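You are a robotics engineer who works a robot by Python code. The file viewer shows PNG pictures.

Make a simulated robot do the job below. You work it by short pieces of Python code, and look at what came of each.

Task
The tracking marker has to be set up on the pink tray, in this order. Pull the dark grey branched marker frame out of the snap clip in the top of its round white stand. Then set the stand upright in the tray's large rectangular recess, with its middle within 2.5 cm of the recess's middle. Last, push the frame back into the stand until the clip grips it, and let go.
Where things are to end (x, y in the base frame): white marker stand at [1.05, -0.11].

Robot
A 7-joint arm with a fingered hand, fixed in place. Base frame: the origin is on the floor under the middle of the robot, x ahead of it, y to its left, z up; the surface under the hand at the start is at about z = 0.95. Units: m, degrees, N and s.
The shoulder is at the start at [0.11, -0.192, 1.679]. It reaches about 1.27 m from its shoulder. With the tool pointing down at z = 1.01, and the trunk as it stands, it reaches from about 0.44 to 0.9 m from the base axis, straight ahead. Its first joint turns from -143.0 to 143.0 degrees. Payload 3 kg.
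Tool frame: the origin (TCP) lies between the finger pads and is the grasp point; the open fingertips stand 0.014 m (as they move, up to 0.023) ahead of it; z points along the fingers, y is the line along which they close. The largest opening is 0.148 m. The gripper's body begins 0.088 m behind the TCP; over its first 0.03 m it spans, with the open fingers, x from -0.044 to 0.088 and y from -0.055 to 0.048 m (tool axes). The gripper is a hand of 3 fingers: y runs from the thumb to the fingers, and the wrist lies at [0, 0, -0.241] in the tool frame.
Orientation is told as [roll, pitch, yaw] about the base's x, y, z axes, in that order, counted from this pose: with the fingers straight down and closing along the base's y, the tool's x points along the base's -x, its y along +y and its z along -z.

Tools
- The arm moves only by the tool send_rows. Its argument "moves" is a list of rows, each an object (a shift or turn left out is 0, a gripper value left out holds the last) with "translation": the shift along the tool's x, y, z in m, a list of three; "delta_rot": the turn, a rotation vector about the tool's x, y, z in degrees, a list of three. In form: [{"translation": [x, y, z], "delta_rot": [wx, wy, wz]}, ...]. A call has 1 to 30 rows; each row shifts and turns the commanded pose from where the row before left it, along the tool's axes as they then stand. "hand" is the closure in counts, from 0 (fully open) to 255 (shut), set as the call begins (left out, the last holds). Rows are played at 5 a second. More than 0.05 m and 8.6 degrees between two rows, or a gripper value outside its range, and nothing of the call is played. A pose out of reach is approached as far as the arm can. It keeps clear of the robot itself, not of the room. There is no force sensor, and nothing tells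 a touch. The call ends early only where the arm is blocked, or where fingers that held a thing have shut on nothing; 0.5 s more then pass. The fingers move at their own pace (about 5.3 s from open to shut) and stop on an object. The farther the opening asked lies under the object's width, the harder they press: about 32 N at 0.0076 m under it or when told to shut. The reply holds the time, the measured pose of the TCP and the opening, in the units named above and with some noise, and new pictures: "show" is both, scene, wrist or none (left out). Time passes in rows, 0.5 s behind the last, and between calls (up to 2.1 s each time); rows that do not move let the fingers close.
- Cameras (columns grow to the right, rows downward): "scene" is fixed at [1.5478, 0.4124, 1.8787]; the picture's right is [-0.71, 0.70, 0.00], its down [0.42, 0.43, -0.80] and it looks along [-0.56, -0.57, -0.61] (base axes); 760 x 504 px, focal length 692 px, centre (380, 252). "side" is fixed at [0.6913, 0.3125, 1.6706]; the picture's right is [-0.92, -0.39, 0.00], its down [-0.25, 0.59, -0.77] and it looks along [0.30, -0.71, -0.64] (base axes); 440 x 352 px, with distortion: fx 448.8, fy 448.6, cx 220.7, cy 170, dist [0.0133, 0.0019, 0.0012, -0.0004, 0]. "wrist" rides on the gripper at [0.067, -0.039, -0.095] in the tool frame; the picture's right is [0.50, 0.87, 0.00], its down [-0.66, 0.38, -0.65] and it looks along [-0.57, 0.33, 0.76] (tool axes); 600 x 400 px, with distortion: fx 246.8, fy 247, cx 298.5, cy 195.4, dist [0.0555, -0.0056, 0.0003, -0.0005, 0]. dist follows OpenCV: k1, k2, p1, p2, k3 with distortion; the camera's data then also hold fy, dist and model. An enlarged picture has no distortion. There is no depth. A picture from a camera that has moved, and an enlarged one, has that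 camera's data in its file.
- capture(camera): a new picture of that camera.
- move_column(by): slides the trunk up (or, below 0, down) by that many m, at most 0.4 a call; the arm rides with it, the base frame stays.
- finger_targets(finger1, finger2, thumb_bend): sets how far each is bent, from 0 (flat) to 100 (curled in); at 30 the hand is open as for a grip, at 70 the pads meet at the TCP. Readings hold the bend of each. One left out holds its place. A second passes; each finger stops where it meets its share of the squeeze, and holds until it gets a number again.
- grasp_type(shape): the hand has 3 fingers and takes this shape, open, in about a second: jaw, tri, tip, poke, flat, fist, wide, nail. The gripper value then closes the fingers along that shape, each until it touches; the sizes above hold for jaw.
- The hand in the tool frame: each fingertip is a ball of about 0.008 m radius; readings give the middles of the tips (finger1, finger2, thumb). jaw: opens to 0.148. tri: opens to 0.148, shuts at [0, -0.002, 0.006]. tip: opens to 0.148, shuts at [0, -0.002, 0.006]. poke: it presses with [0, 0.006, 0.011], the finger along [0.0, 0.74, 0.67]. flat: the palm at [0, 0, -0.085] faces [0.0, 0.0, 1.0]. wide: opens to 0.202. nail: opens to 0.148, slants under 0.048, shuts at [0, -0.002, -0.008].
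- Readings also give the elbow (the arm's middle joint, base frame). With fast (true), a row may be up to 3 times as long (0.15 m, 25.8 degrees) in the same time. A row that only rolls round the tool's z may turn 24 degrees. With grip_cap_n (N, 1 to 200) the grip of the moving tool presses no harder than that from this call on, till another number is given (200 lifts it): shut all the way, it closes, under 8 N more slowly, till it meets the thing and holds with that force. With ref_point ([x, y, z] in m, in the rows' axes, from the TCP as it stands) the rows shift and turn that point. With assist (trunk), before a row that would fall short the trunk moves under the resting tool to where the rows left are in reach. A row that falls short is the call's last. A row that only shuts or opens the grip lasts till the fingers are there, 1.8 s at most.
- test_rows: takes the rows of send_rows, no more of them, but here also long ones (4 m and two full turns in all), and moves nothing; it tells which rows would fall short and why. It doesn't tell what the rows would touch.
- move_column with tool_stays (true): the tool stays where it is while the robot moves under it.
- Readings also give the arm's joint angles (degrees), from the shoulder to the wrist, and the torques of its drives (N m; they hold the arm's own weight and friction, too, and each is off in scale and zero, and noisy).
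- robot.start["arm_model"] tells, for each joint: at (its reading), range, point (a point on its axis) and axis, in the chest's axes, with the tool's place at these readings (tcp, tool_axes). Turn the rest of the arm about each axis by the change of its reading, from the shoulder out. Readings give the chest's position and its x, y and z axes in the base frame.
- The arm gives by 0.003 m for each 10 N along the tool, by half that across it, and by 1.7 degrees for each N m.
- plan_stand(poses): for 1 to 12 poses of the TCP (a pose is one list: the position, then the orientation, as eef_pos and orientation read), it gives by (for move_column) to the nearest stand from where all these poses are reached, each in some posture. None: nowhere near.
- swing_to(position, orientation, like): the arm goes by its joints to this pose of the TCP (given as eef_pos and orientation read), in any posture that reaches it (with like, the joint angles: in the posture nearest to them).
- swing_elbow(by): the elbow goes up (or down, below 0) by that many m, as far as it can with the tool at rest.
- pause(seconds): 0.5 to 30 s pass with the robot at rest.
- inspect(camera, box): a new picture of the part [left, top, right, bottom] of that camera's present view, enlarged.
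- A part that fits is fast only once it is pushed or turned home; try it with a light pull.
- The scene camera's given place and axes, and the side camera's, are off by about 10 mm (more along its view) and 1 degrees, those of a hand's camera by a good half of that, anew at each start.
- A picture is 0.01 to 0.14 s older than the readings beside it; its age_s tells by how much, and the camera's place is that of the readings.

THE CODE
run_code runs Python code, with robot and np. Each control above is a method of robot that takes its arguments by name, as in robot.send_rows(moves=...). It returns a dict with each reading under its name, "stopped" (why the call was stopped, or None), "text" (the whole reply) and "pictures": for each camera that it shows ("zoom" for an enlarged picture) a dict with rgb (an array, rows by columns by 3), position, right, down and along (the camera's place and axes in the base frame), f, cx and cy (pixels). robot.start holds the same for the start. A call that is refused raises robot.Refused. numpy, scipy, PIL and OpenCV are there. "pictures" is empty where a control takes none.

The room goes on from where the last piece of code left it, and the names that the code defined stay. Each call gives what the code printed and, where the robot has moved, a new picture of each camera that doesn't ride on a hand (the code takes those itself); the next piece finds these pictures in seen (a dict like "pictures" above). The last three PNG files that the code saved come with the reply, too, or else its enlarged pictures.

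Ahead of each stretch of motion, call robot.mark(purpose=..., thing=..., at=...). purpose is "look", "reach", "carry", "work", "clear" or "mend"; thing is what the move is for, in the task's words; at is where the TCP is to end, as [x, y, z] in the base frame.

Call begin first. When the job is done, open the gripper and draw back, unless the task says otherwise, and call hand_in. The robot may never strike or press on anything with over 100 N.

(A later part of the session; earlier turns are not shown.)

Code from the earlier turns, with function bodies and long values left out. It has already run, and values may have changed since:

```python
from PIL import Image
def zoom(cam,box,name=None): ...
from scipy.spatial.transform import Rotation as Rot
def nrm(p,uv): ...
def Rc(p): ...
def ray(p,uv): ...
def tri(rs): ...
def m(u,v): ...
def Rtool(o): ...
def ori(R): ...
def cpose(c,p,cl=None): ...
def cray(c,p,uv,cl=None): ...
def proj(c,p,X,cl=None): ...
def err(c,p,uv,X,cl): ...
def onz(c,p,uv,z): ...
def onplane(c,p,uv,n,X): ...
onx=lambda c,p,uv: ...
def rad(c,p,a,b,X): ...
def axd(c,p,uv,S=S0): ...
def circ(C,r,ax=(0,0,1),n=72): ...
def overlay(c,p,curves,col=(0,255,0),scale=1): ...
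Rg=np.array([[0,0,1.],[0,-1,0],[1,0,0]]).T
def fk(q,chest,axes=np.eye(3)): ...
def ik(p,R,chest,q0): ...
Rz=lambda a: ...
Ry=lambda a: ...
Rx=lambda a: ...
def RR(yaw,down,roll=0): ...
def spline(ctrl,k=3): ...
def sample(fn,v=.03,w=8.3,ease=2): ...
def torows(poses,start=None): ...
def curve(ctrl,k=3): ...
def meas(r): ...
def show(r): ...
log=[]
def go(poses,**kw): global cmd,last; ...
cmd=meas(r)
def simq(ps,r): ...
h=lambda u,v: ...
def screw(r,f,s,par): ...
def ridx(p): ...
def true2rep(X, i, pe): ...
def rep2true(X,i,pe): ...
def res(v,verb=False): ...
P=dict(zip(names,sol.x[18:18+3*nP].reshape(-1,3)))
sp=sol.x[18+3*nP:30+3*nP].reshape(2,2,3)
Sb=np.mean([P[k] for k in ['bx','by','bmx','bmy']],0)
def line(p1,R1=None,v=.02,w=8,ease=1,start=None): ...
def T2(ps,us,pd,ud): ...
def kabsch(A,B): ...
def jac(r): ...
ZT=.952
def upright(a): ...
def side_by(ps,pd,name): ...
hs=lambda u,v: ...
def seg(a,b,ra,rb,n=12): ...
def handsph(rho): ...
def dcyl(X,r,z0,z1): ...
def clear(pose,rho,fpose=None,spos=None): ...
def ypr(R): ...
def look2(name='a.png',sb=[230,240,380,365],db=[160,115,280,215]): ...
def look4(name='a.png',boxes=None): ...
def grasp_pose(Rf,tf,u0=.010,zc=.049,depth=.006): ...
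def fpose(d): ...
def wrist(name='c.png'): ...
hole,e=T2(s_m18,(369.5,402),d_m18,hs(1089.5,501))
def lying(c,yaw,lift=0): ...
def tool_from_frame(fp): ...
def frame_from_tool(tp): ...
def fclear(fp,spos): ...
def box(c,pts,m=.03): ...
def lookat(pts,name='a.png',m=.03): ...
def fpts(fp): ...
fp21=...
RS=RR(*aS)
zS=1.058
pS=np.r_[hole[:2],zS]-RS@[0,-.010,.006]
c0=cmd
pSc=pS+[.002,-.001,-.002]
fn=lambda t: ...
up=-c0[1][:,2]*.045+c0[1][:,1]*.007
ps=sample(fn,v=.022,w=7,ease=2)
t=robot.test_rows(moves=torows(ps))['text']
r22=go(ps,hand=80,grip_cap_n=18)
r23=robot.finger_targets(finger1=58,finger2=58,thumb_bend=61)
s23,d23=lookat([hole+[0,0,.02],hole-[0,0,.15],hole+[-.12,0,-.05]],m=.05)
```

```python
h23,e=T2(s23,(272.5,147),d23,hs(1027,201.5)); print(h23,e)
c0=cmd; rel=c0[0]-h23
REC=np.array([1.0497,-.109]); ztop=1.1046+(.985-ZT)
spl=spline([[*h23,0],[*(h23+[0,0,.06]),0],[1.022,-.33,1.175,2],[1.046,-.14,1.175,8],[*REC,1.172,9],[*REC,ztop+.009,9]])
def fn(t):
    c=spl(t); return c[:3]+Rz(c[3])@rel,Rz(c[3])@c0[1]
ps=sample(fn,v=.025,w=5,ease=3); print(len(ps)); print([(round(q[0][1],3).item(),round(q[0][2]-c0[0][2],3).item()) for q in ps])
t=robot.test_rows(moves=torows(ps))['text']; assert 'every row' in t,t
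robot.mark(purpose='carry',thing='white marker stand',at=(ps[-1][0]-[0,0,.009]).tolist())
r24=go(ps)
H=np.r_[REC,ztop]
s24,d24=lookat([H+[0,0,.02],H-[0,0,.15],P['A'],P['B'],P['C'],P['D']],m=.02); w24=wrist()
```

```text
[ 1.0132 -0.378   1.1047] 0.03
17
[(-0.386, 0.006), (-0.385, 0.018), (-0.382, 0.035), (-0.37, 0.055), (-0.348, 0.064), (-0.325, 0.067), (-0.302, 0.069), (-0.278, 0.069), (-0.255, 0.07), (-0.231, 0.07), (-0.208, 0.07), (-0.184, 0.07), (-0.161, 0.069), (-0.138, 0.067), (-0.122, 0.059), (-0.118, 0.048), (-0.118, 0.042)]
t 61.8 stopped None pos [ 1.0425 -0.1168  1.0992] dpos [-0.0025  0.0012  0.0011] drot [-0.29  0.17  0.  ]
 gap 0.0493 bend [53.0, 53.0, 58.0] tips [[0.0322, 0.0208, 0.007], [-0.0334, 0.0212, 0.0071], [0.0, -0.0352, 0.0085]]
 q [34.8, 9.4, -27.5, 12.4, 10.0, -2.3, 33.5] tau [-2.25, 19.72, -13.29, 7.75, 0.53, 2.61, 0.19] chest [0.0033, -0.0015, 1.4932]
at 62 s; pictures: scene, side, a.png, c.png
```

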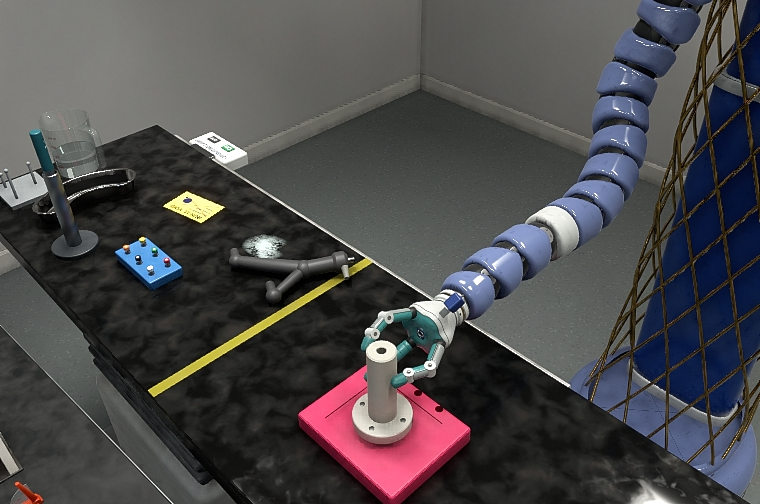

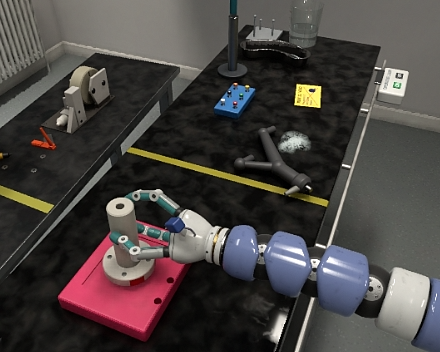

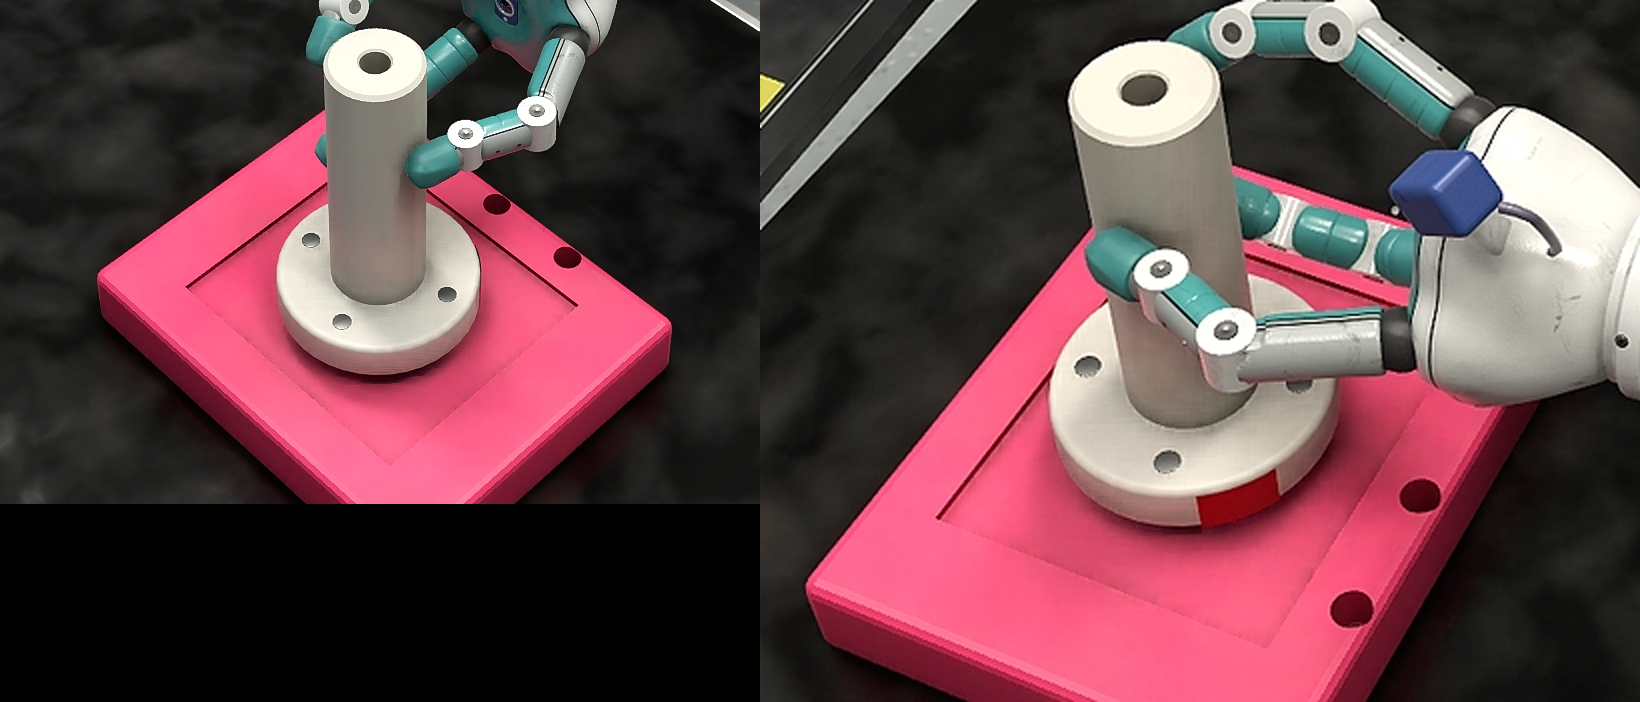

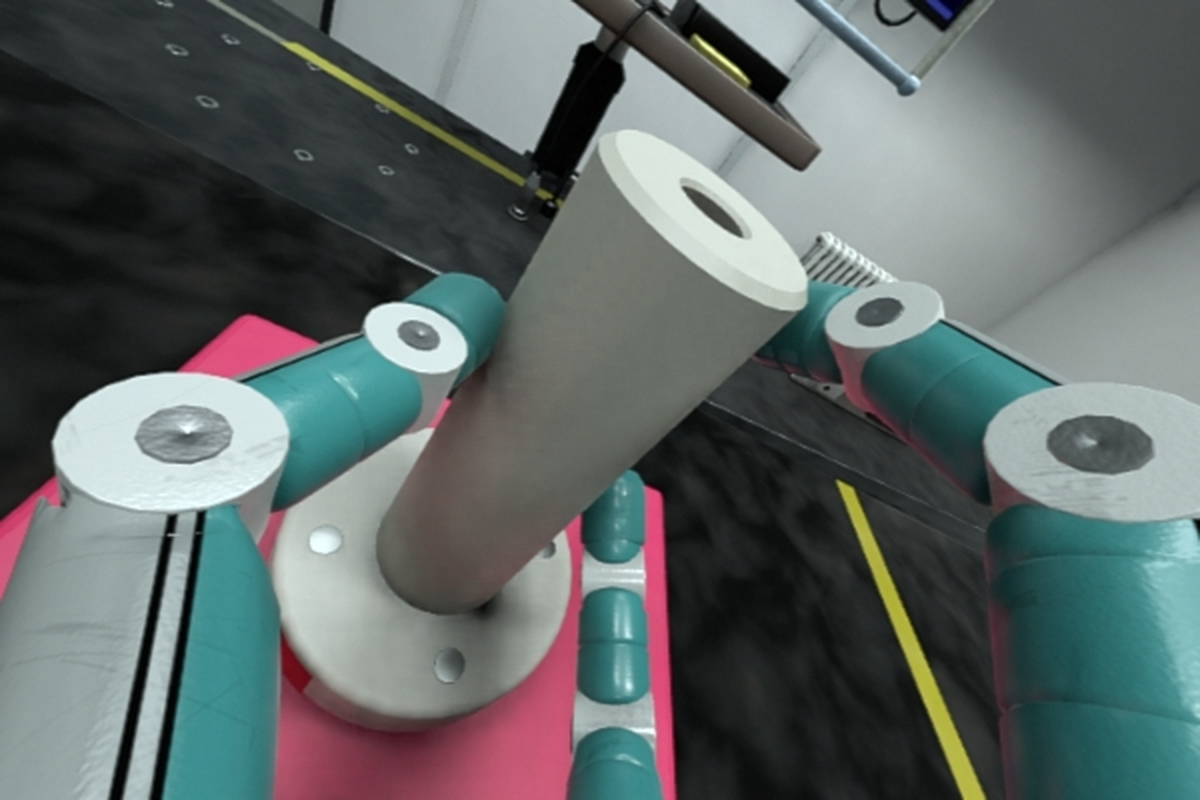

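```python
def spose(hh,bx,by):
    Qs=[T2(*a) for a in (hh,bx,by)]; print(Qs)
    O2=np.r_[Sb[:2],1.1046]
    R,t=kabsch([[0,0,0],P['bx']-O2,P['by']-O2],[q[0] for q in Qs]); R=R.as_matrix(); print('top',t,'bottom',t-.1526*R[:,2],'axis',R[:,2]); return t,R
t24,R24=spose((s24,(375,62),d24,hs(1141.5,89)),(s24,(342,321.5),d24,hs(1086,366)),(s24,(447,294),d24,hs(1167.5,461.5)))
```

```text
[(array([ 1.0508, -0.1094,  1.146 ]), np.float64(0.15)), (array([ 1.0866, -0.0958,  1.0134]), np.float64(0.08)), (array([ 1.0409, -0.0735,  1.0127]), np.float64(0.1))]
top [ 1.0507 -0.1094  1.1459] bottom [ 1.053  -0.1072  0.9934] axis [-0.0149 -0.014   0.9998]
at 62 s; pictures: none, as the robot has not moved
```

```python
dR=upright(R24[:,2]); tn=np.r_[REC,ztop-.001]
r25=go(line(tn+dR@(cmd[0]-t24),dR@cmd[1],v=.004,w=1))
s25,d25=lookat([H+[0,0,.02],H-[0,0,.15],P['A'],P['B'],P['C'],P['D']],m=.02)
```

```text
t 63.1 stopped None pos [ 1.0416 -0.1188  1.0908] dpos [-0.0016 -0.0005  0.0018] drot [ 0.07 -0.18  0.11]
 gap 0.0493 bend [53.0, 53.0, 58.0] tips [[0.0322, 0.0208, 0.007], [-0.032, 0.0215, 0.0073], [0.0, -0.0352, 0.0085]]
 q [34.9, 9.4, -27.3, 12.2, 9.8, -2.2, 33.4] tau [-0.95, 14.91, -9.98, 6.09, 0.21, 1.5, 0.25] chest [0.003, -0.0013, 1.4933]
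at 63 s; pictures: scene, side, a.png
```

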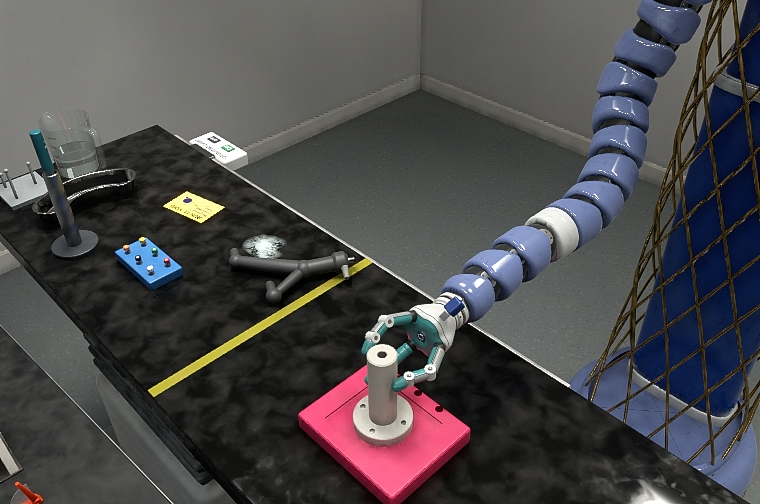

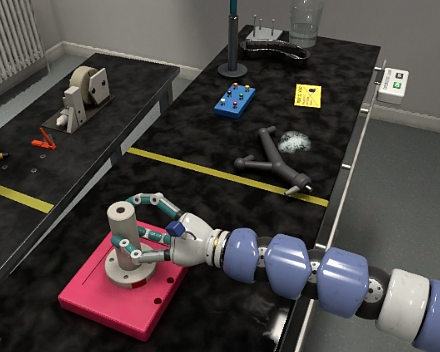

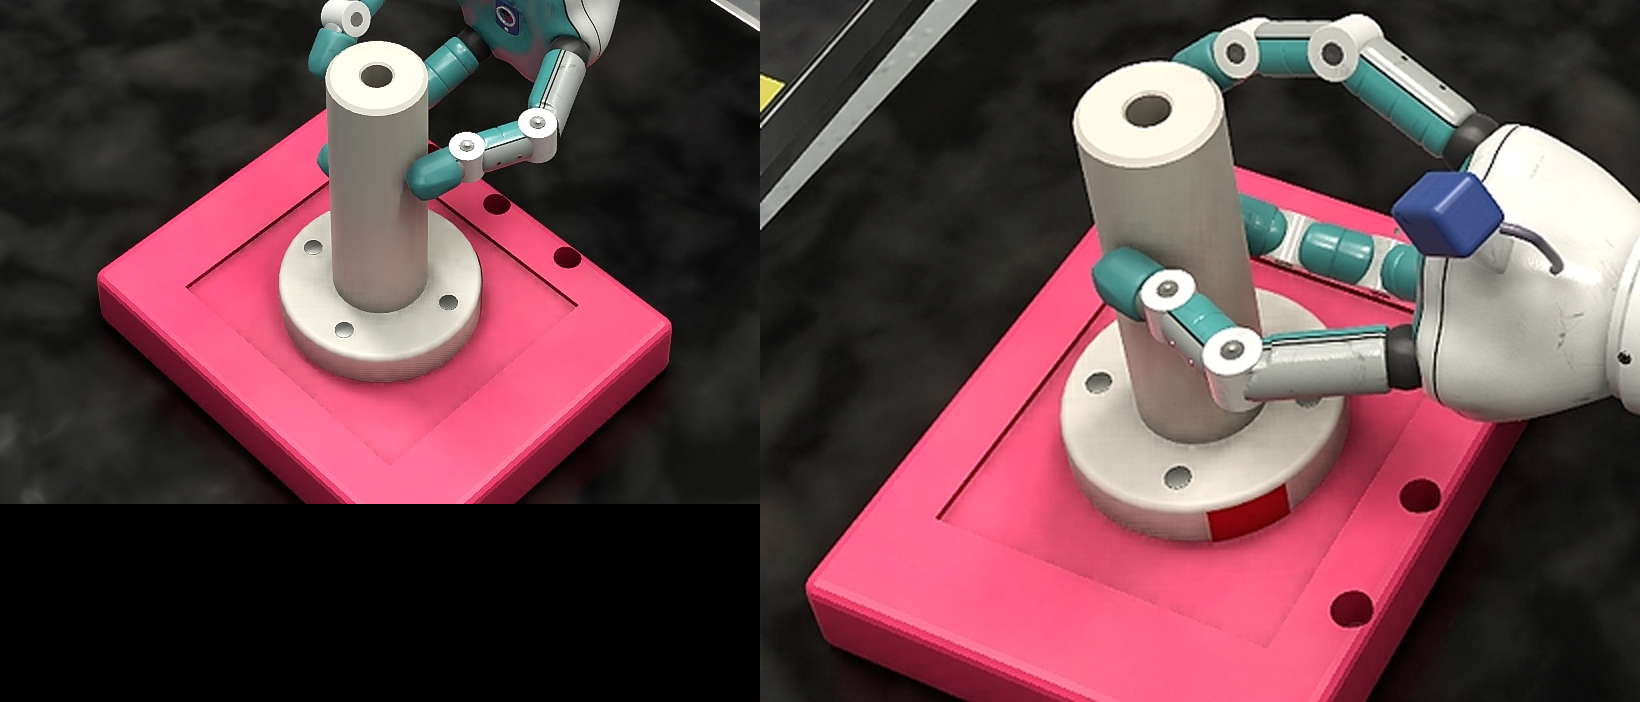

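```python
t25,R25=spose((s25,(376.5,74.5),d25,hs(1148,110)),(s25,(344,329.5),d25,hs(1098,382)),(s25,(448.5,302),d25,hs(1178,476.5)))
assert abs(t25[2]-ztop)<.0025
robot.mark(purpose='clear',thing='white marker stand',at=(cmd[0]-.07*cmd[1][:,2]).tolist())
r26=go([cmd],hand=85)
s26,d26=lookat([H+[0,0,.02],H-[0,0,.15],P['A'],P['B'],P['C'],P['D']],m=.02)
sL,dL=lookat(fpts(fp21),'b.png'); print(proj('scene',sL,np.array(fpts(fp21))),proj('side',dL,np.array(fpts(fp21)))*2+[760.5,.5])
```

```text
[(array([ 1.0499, -0.1094,  1.1375]), np.float64(0.24)), (array([ 1.0844, -0.0971,  1.0045]), np.float64(0.05)), (array([ 1.0389, -0.0745,  1.0044]), np.float64(0.01))]
top [ 1.0499 -0.1094  1.1376] bottom [ 1.0504 -0.1083  0.985 ] axis [-0.0037 -0.0071  1.    ]
t 64.5 stopped None pos [ 1.0412 -0.1186  1.0905] dpos [-0.002  -0.0003  0.0015] drot [ 0.11 -0.17  0.11]
 gap 0.1001 bend [43.0, 43.0, 43.0] tips [[0.0499, 0.0292, 0.0067], [-0.05, 0.0293, 0.0061], [0.0, -0.0563, 0.0067]]
 q [34.7, 9.4, -27.2, 12.2, 10.0, -2.2, 33.4] tau [-1.7, 12.69, -9.88, 2.58, 0.25, 0.51, 0.17] chest [0.0028, -0.0014, 1.4932]
[[ 77.8598 174.1458]
 [272.6522 349.4364]
 [649.8778 260.9887]
 [688.8648 163.3094]] [[1099.4128  103.6234]
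 [ 911.7129  353.1948]
 [1278.236   602.4412]
 [1492.7299  571.4549]]
at 64 s; pictures: scene, side, a.png, b.png
```

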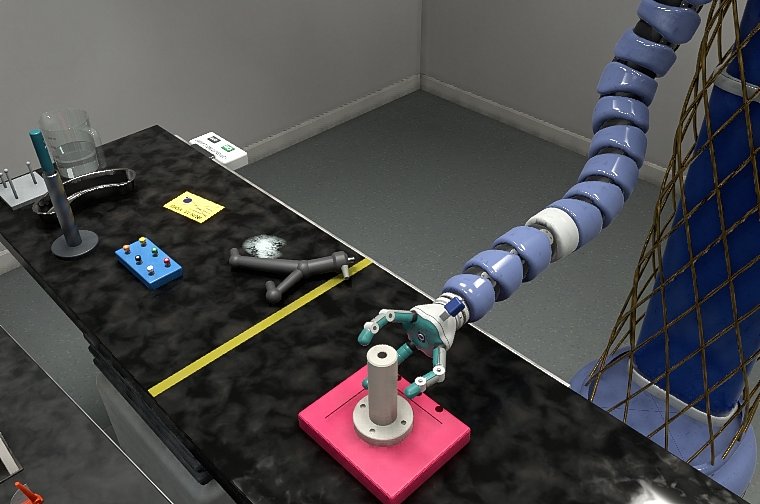

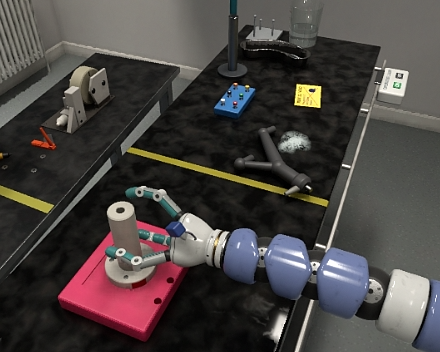

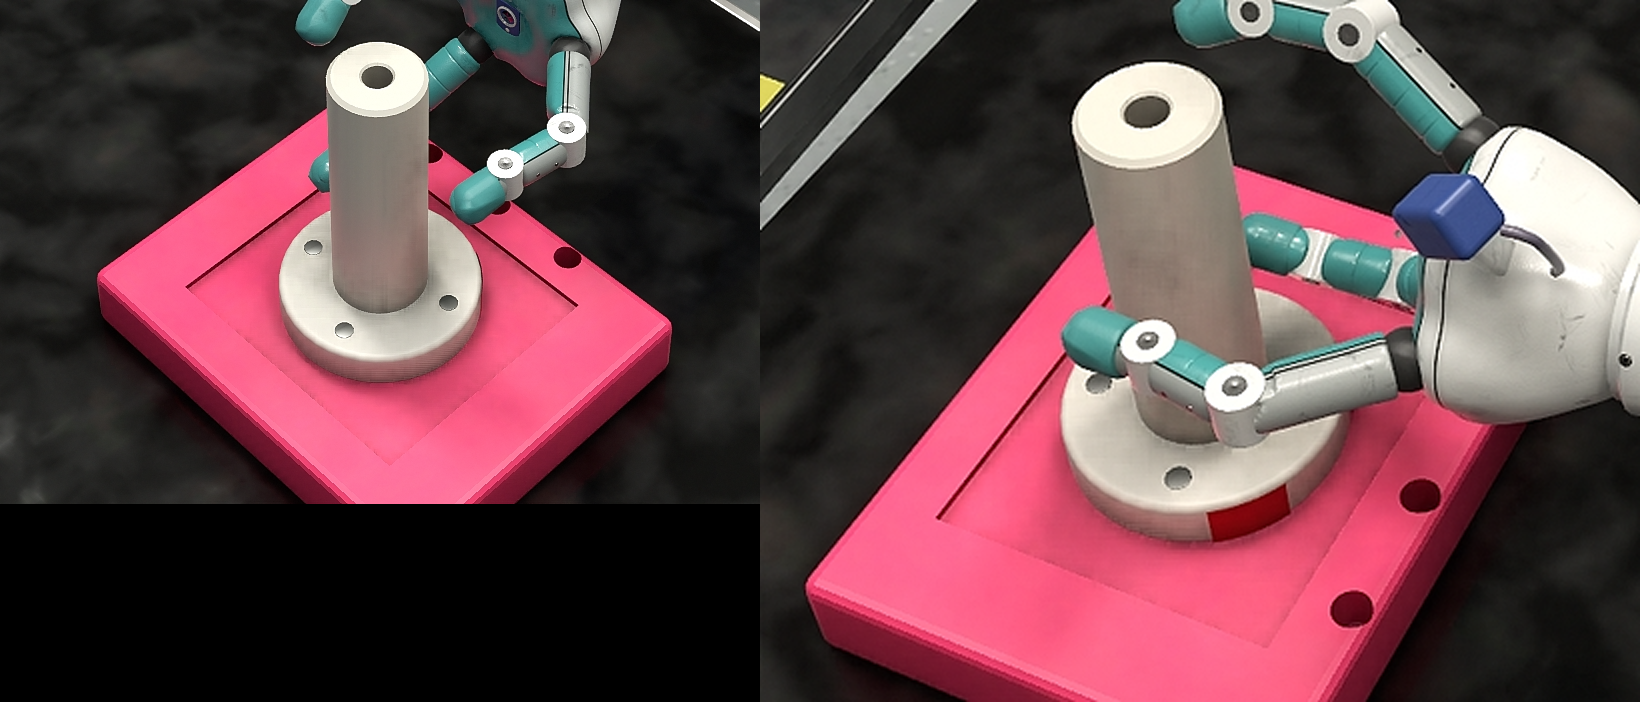

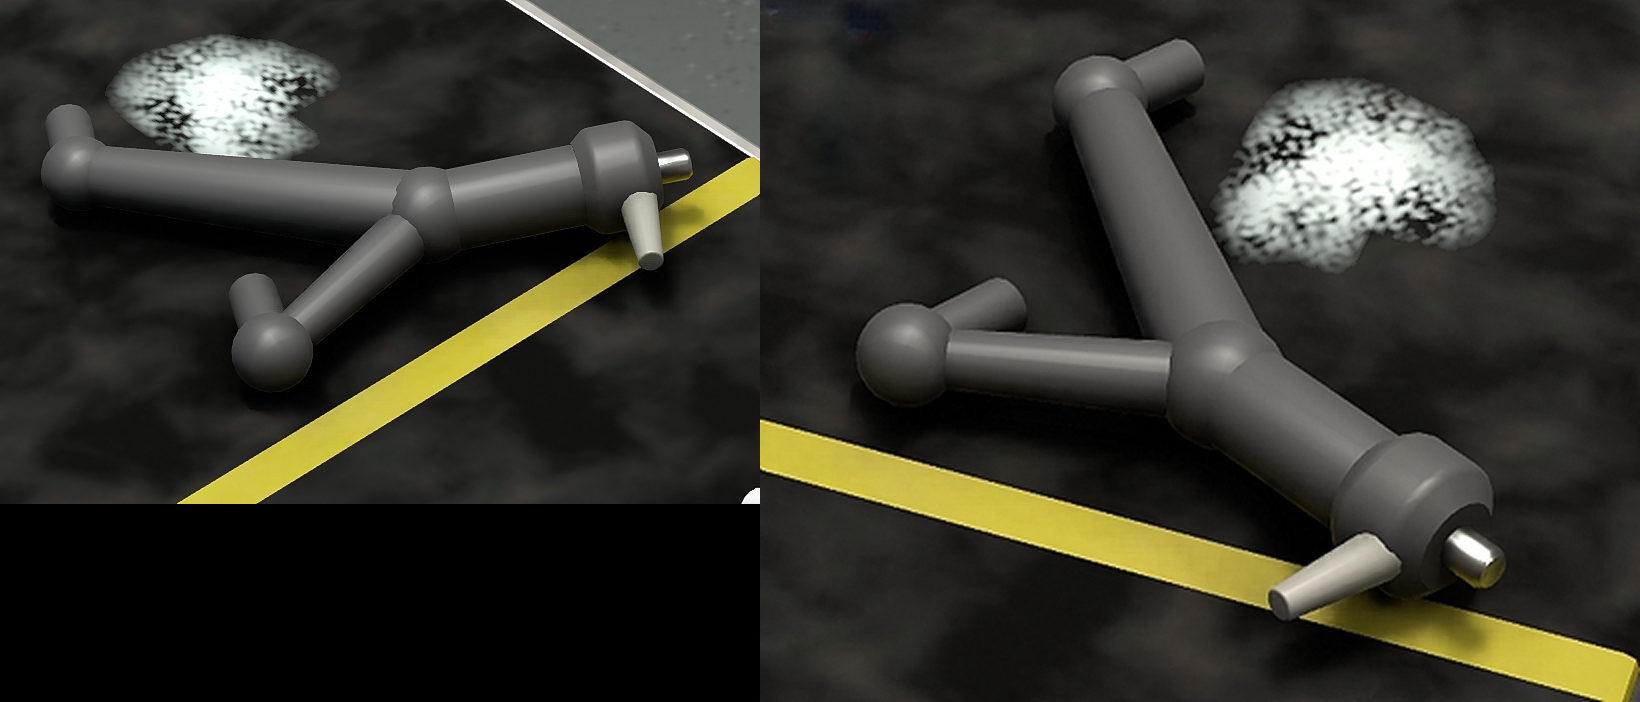

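```python
H,e=T2(s26,(377,76),d26,hs(1146.5,112)); print('hole',H,e)
fpL=fpose(dict(ball1=(sL,(77.5,173),dL,hs(1099,102)),ball2=(sL,(272.5,351),dL,hs(908.5,354)),pin=(sL,(651,261),dL,hs(1279.5,602.5))))
X,e=T2(sL,(426,214),dL,hs(1226,385)); print('hub',fpL[1].T@(X-fpL[0]),e)
def fgrasp(fp,u0=.0073,zc=.054,depth=.006,roll=-2,pitch=-2):
    R=fp[1]@Rx(roll)@Ry(pitch)@Rg; return fp[0]+fp[1]@[0,-u0,zc]-depth*R[:,2],R
pG,RG=fgrasp(fpL); print(pG,RG[:,2])
for rho in (.047,.0427): print([fpL[1].T@(pG+RG@np.array(t)-fpL[0]) for t in [[.866*rho,.5*rho,.006],[-.866*rho,.5*rho,.006],[0,-rho,.006]]])
pre=pG-.04*RG[:,2]+.005*RG[:,1]
c0=cmd; rv=Rot.from_matrix(RG@c0[1].T).as_rotvec()
spl=spline([[*c0[0],0],[*(c0[0]-.06*c0[1][:,2]),0.0],[.945,-.14,1.10,.1],[.89,-.36,1.09,.62],[*(pre+[.003,.01,.055]),.97],[*pre,1]])
fn=lambda t:(spl(t)[:3],Rot.from_rotvec(rv*spl(t)[3]).as_matrix()@c0[1])
ps=sample(fn,v=.03,w=7,ease=2); print(len(ps))
print([[min(c) for c in clear(q,.058,fpL,H)] for q in ps])
t=robot.test_rows(moves=torows(ps+[(pG,RG)]))['text']; print(t)
```

```text
hole [ 1.0501 -0.1089  1.1371] 0.27
ball1 [ 0.9677 -0.637   0.9664] 0.03
ball2 [ 0.9785 -0.4918  0.9676] 0.02
pin [ 0.8445 -0.4242  0.9737] 0.16
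ypr [ 164.3689   87.6976 -166.2425] origin [ 0.805  -0.464   0.9748] axis [ 0.8706 -0.4905 -0.039 ] fit [0.4 0.7 0.3]
hub [ 0.0009 -0.0018  0.0945] 0.28
[ 0.8484 -0.4969  0.9787] [-0.0077 -0.0052 -1.    ]
[array([-0.0014, -0.0294,  0.0955]), array([ 0.0014, -0.0322,  0.0142]), array([0.    , 0.0397, 0.0524])]
[array([-0.0013, -0.0273,  0.0917]), array([ 0.0013, -0.0299,  0.0178]), array([0.    , 0.0354, 0.0525])]
19
[[270, 7], [272, 16], [267, 39], [250, 54], [228, 65], [205, 78], [183, 94], [159, 114], [138, 137], [116, 161], [96, 182], [80, 204], [72, 228], [62, 252], [52, 276], [46, 297], [39, 313], [32, 319], [27, 321]]
every row is in reach
fingertips at the last pose, as now bent (base frame): [[0.878, -0.546, 0.976], [0.789, -0.5, 0.976], [0.873, -0.446, 0.975]]
at 64 s; pictures: scene, side
```

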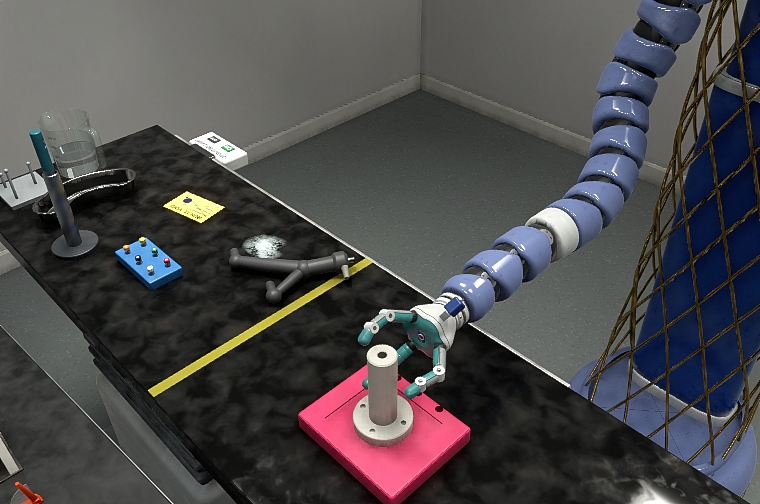

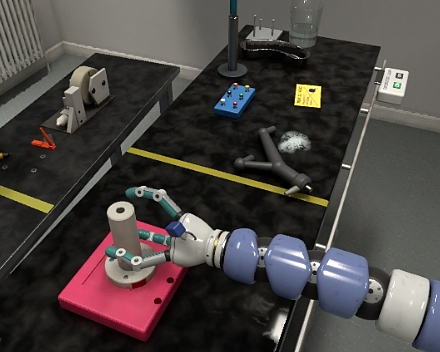

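```python
robot.mark(purpose='reach',thing='dark grey branched marker frame',at=pG.tolist())
r27=go(ps,hand=100,grip_cap_n=30)
s27,d27=lookat([fpL[0],fpL[0]+fpL[1]@[0,0,.12],pre+[0,0,.05]],m=.05)
w27=robot.capture(camera='wrist')['pictures']['wrist']
Image.fromarray(overlay('wrist',w27,[circ(fpL[0]+fpL[1]@[0,0,z],r,fpL[1][:,2]) for z,r in [(.033,.017),(.083,.0168)]],scale=2)).save('c.png')
S3=np.array([screw(r27,f,s,sp[1,0]) for f in range(3) for s in (1,-1)]); print(proj('scene',s27,S3),proj('side',d27,S3)*2+[760.5,.5])
```

```text
t 68.8 stopped None pos [ 0.8448 -0.5024  1.0211] dpos [-0.0016 -0.0013  0.0023] drot [-0.19 -0.08 -0.02]
 gap 0.0897 bend [46.0, 46.0, 46.0] tips [[0.0459, 0.0267, 0.006], [-0.0466, 0.0263, 0.0058], [0.0003, -0.0531, 0.0059]]
 q [52.7, 25.1, -21.0, 6.2, -10.6, -34.6, 103.1] tau [-2.14, 18.32, -2.88, 5.72, 0.12, -0.14, 0.17] chest [0.0026, -0.0035, 1.4938]
[[243.3837 159.0447]
 [225.2292 191.5361]
 [514.0509 139.0929]
 [475.9387 117.2651]
 [388.3875 293.8386]
 [444.746  283.1033]] [[1249.0317  133.3082]
 [1179.2303  141.1873]
 [1476.9015  328.4236]
 [1490.8768  282.7229]
 [1097.2389  327.7858]
 [1152.7722  365.6527]]
at 69 s; pictures: scene, side, a.png, c.png
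```

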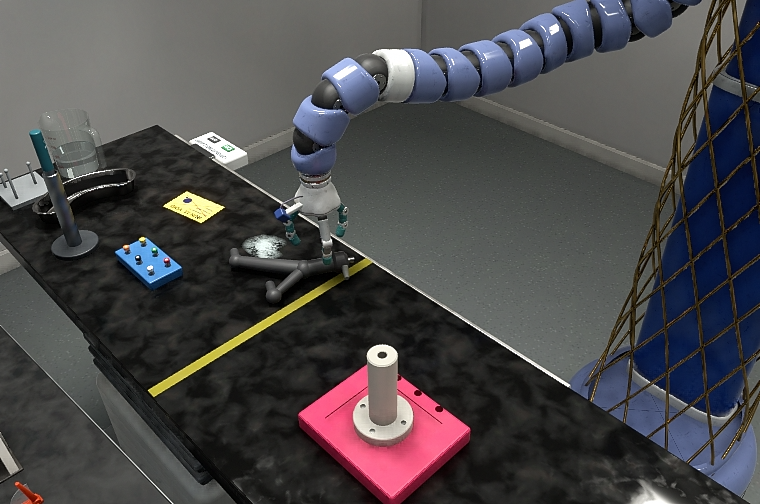

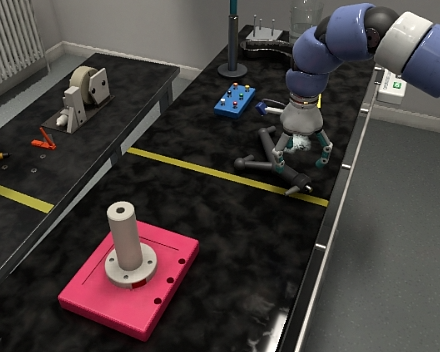

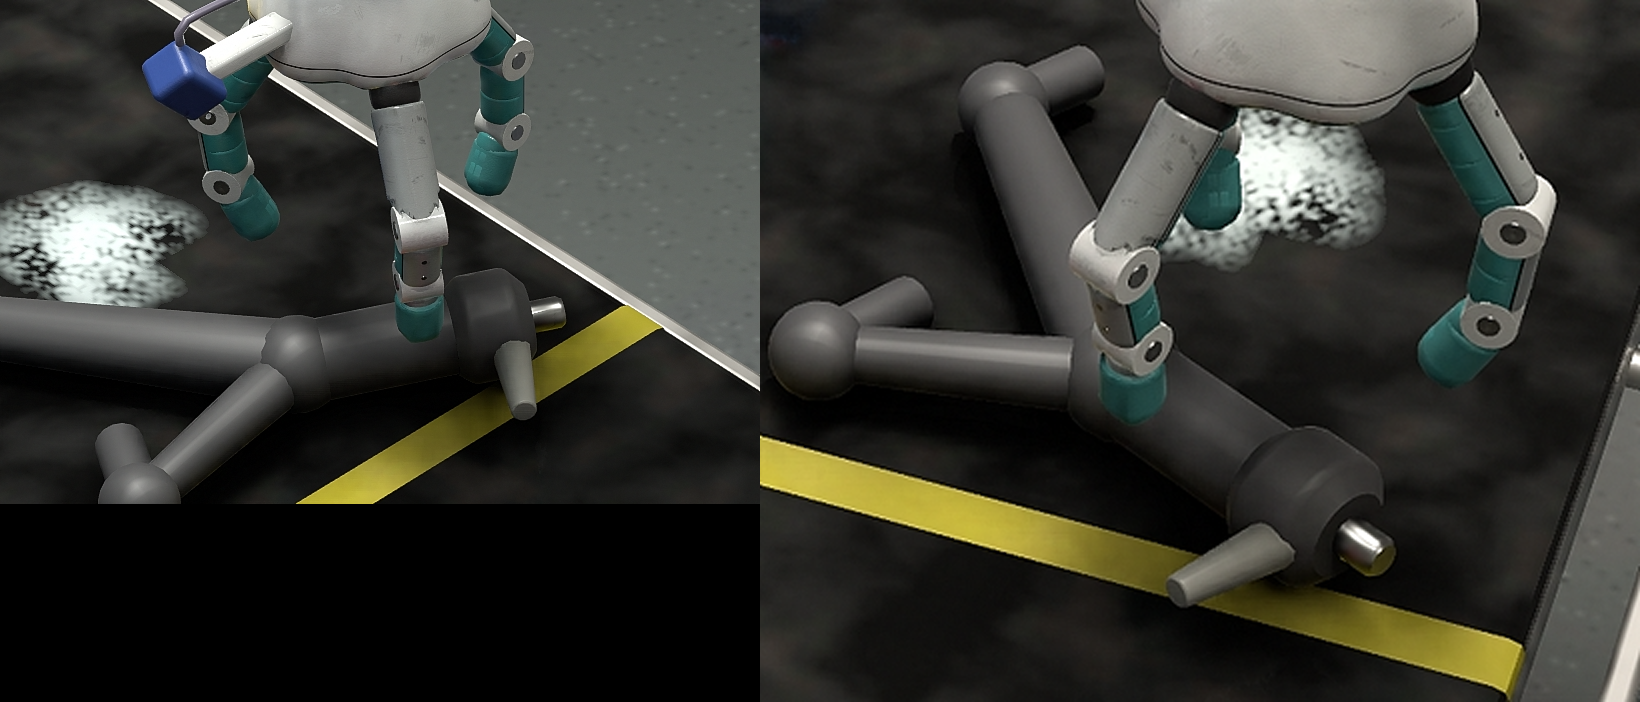

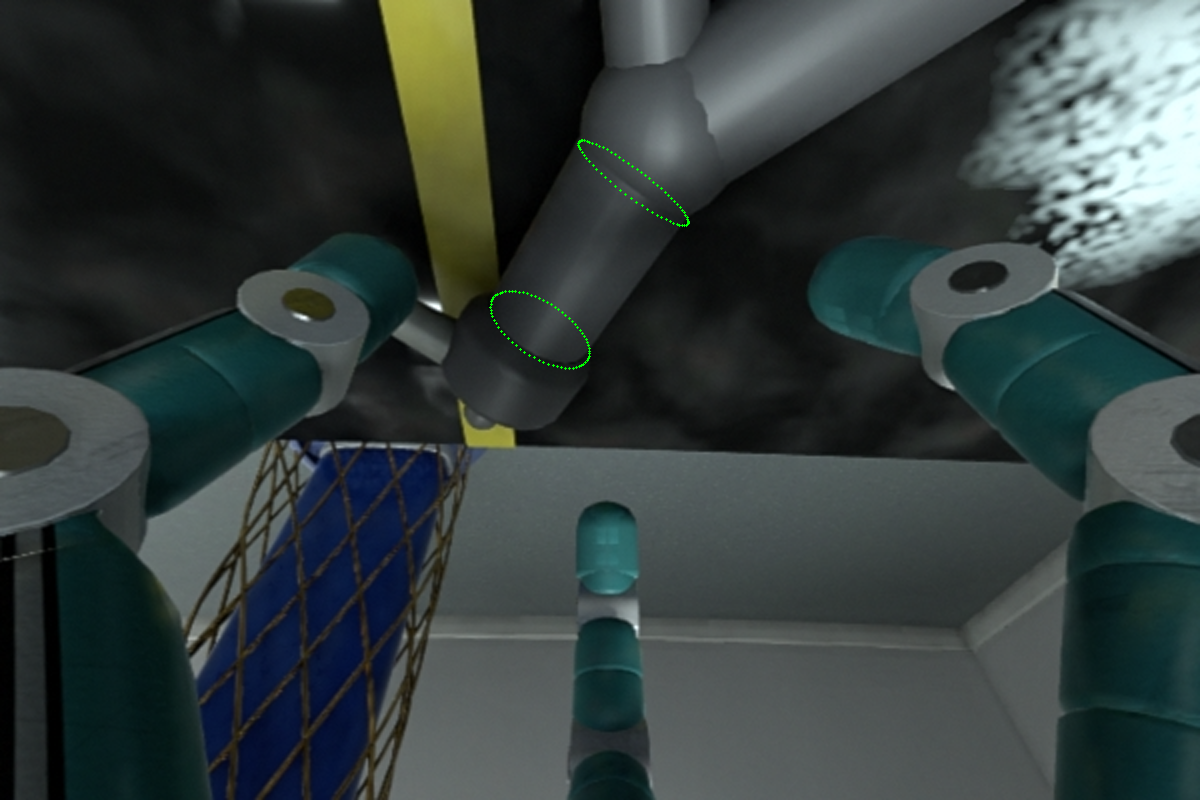

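```python
pGc=pG+[.0017,.0005,-.003]; c0=cmd
spl=spline([c0[0],pGc+.005*RG[:,1]-.012*RG[:,2],pGc+.005*RG[:,1],pGc])
ps=sample(lambda t:(spl(t),RG),v=.013,ease=1); print(len(ps))
r28=go(ps,hand=120)
p,R=meas(r28); print([fpL[1].T@(p+R@np.array(t)-fpL[0]) for t in r28['fingertips']])
s28,d28=lookat([fpL[0],fpL[0]+fpL[1]@[0,0,.12],pre],m=.05); w28=wrist()
```

```text
5
t 70.2 stopped None pos [ 0.8472 -0.497   0.9781] dpos [-0.0029 -0.0006  0.0024] drot [-0.18  0.15 -0.02]
 gap 0.0782 bend [49.0, 49.0, 49.0] tips [[0.0409, 0.024, 0.0057], [-0.0416, 0.023, 0.006], [-0.0006, -0.0472, 0.0067]]
 q [51.7, 26.5, -20.0, 2.4, -7.3, -30.7, 105.0] tau [-1.6, 18.92, -0.5, 3.48, 0.01, -0.21, 0.17] chest [0.0028, -0.0034, 1.4934]
[array([-0.0011, -0.0306,  0.0947]), array([ 0.002 , -0.0325,  0.0123]), array([0.0016, 0.0391, 0.0508])]
at 70 s; pictures: scene, side, a.png, c.png
```

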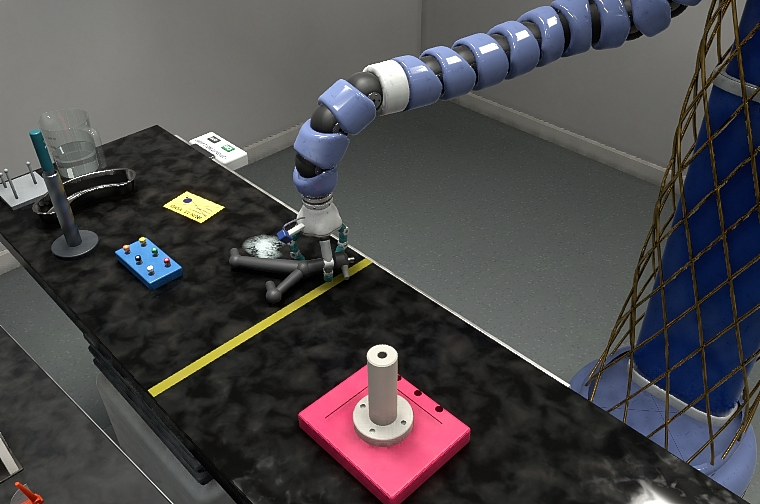

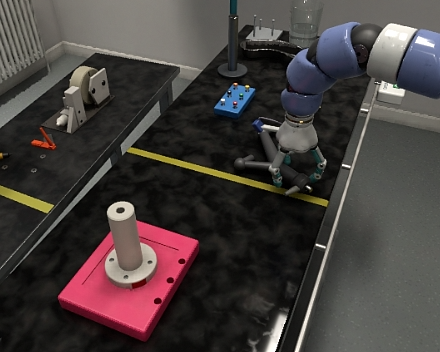

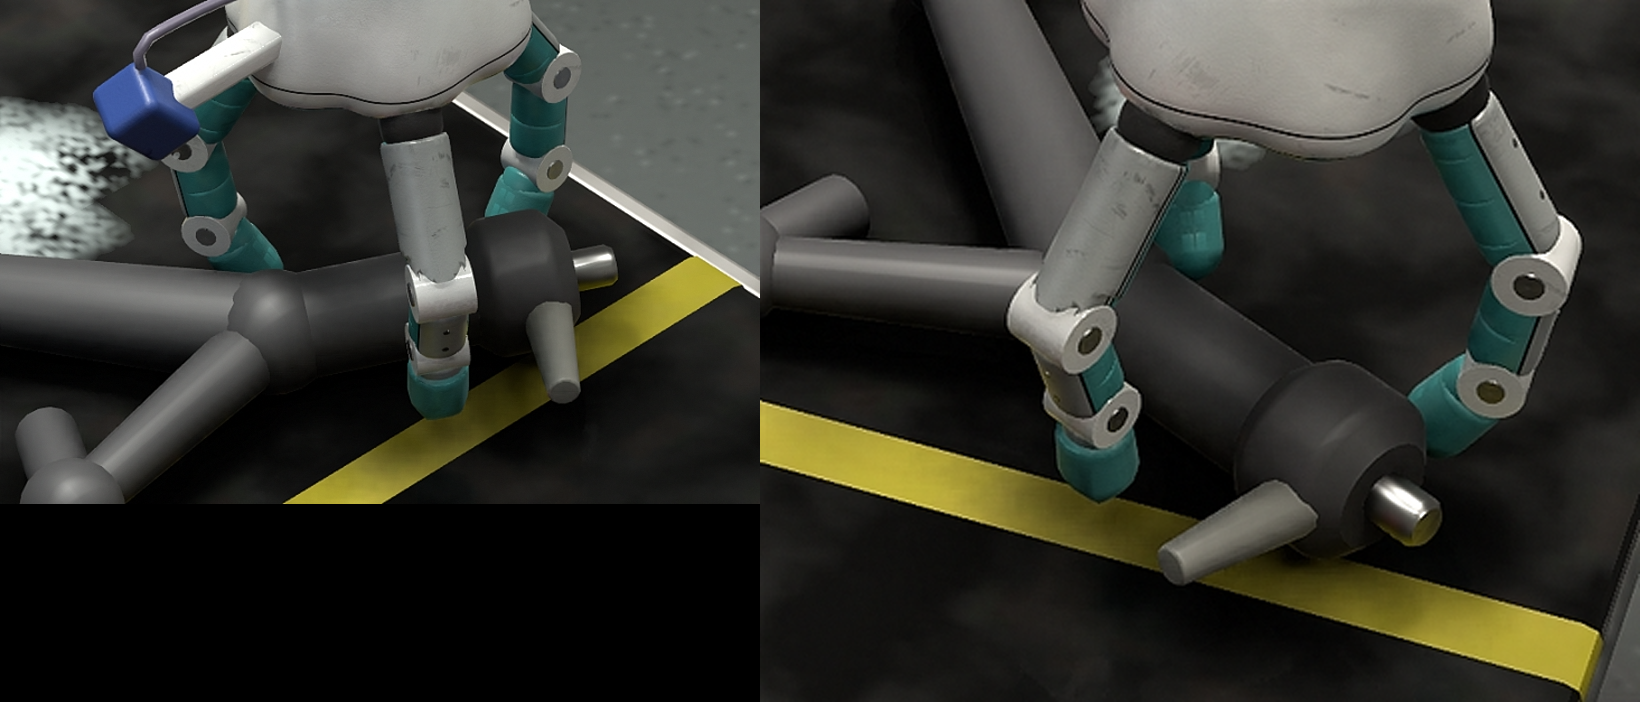

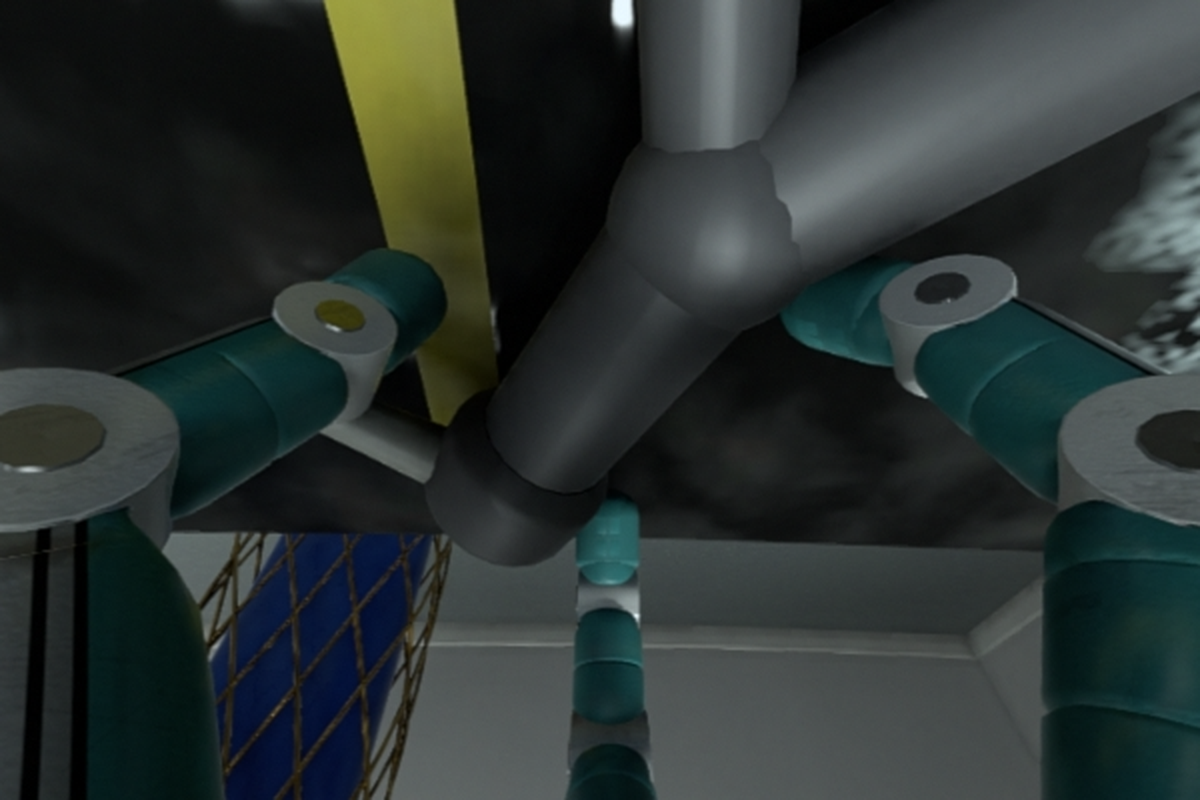

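```python
r29=robot.finger_targets(finger1=56.5,finger2=57,thumb_bend=71); show(r29); log.append(r29)
```

```text
t 71.5 stopped None pos [ 0.8475 -0.4972  0.9782] dpos [-0.0026 -0.0008  0.0025] drot [-0.23  0.06  0.08]
 gap 0.0383 bend [55.0, 54.0, 66.0] tips [[0.0285, 0.0224, 0.0061], [-0.0301, 0.0239, 0.0066], [0.0001, -0.0226, 0.0103]]
 q [51.9, 26.5, -20.1, 2.5, -7.4, -30.7, 105.1] tau [-1.76, 19.02, -1.0, 2.65, 0.09, -0.14, 0.16] chest [0.0028, -0.0035, 1.4934]
at 72 s; pictures: scene, side
```

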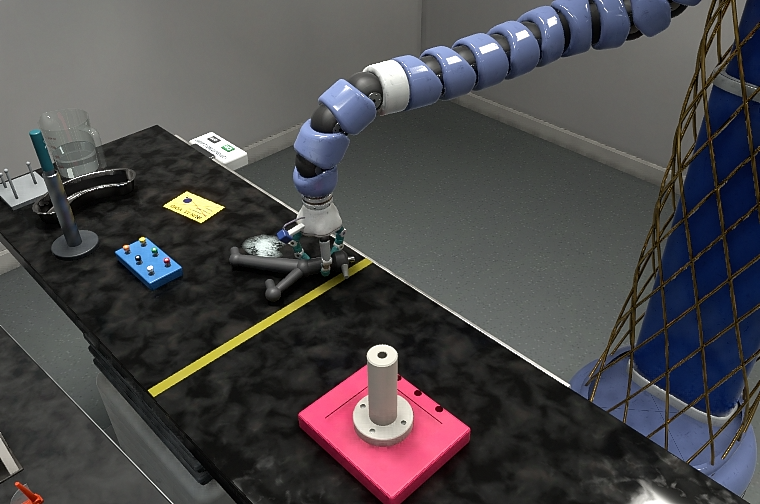

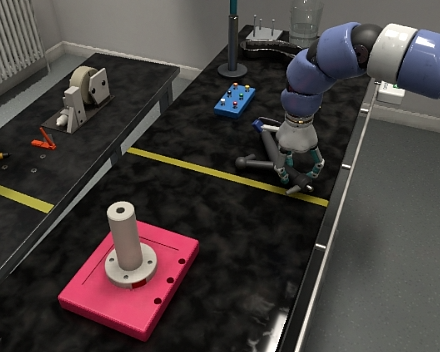

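```python
s29,d29=lookat(fpts(fpL)); w29=wrist()
```

```text
at 72 s; pictures: a.png, c.png
```

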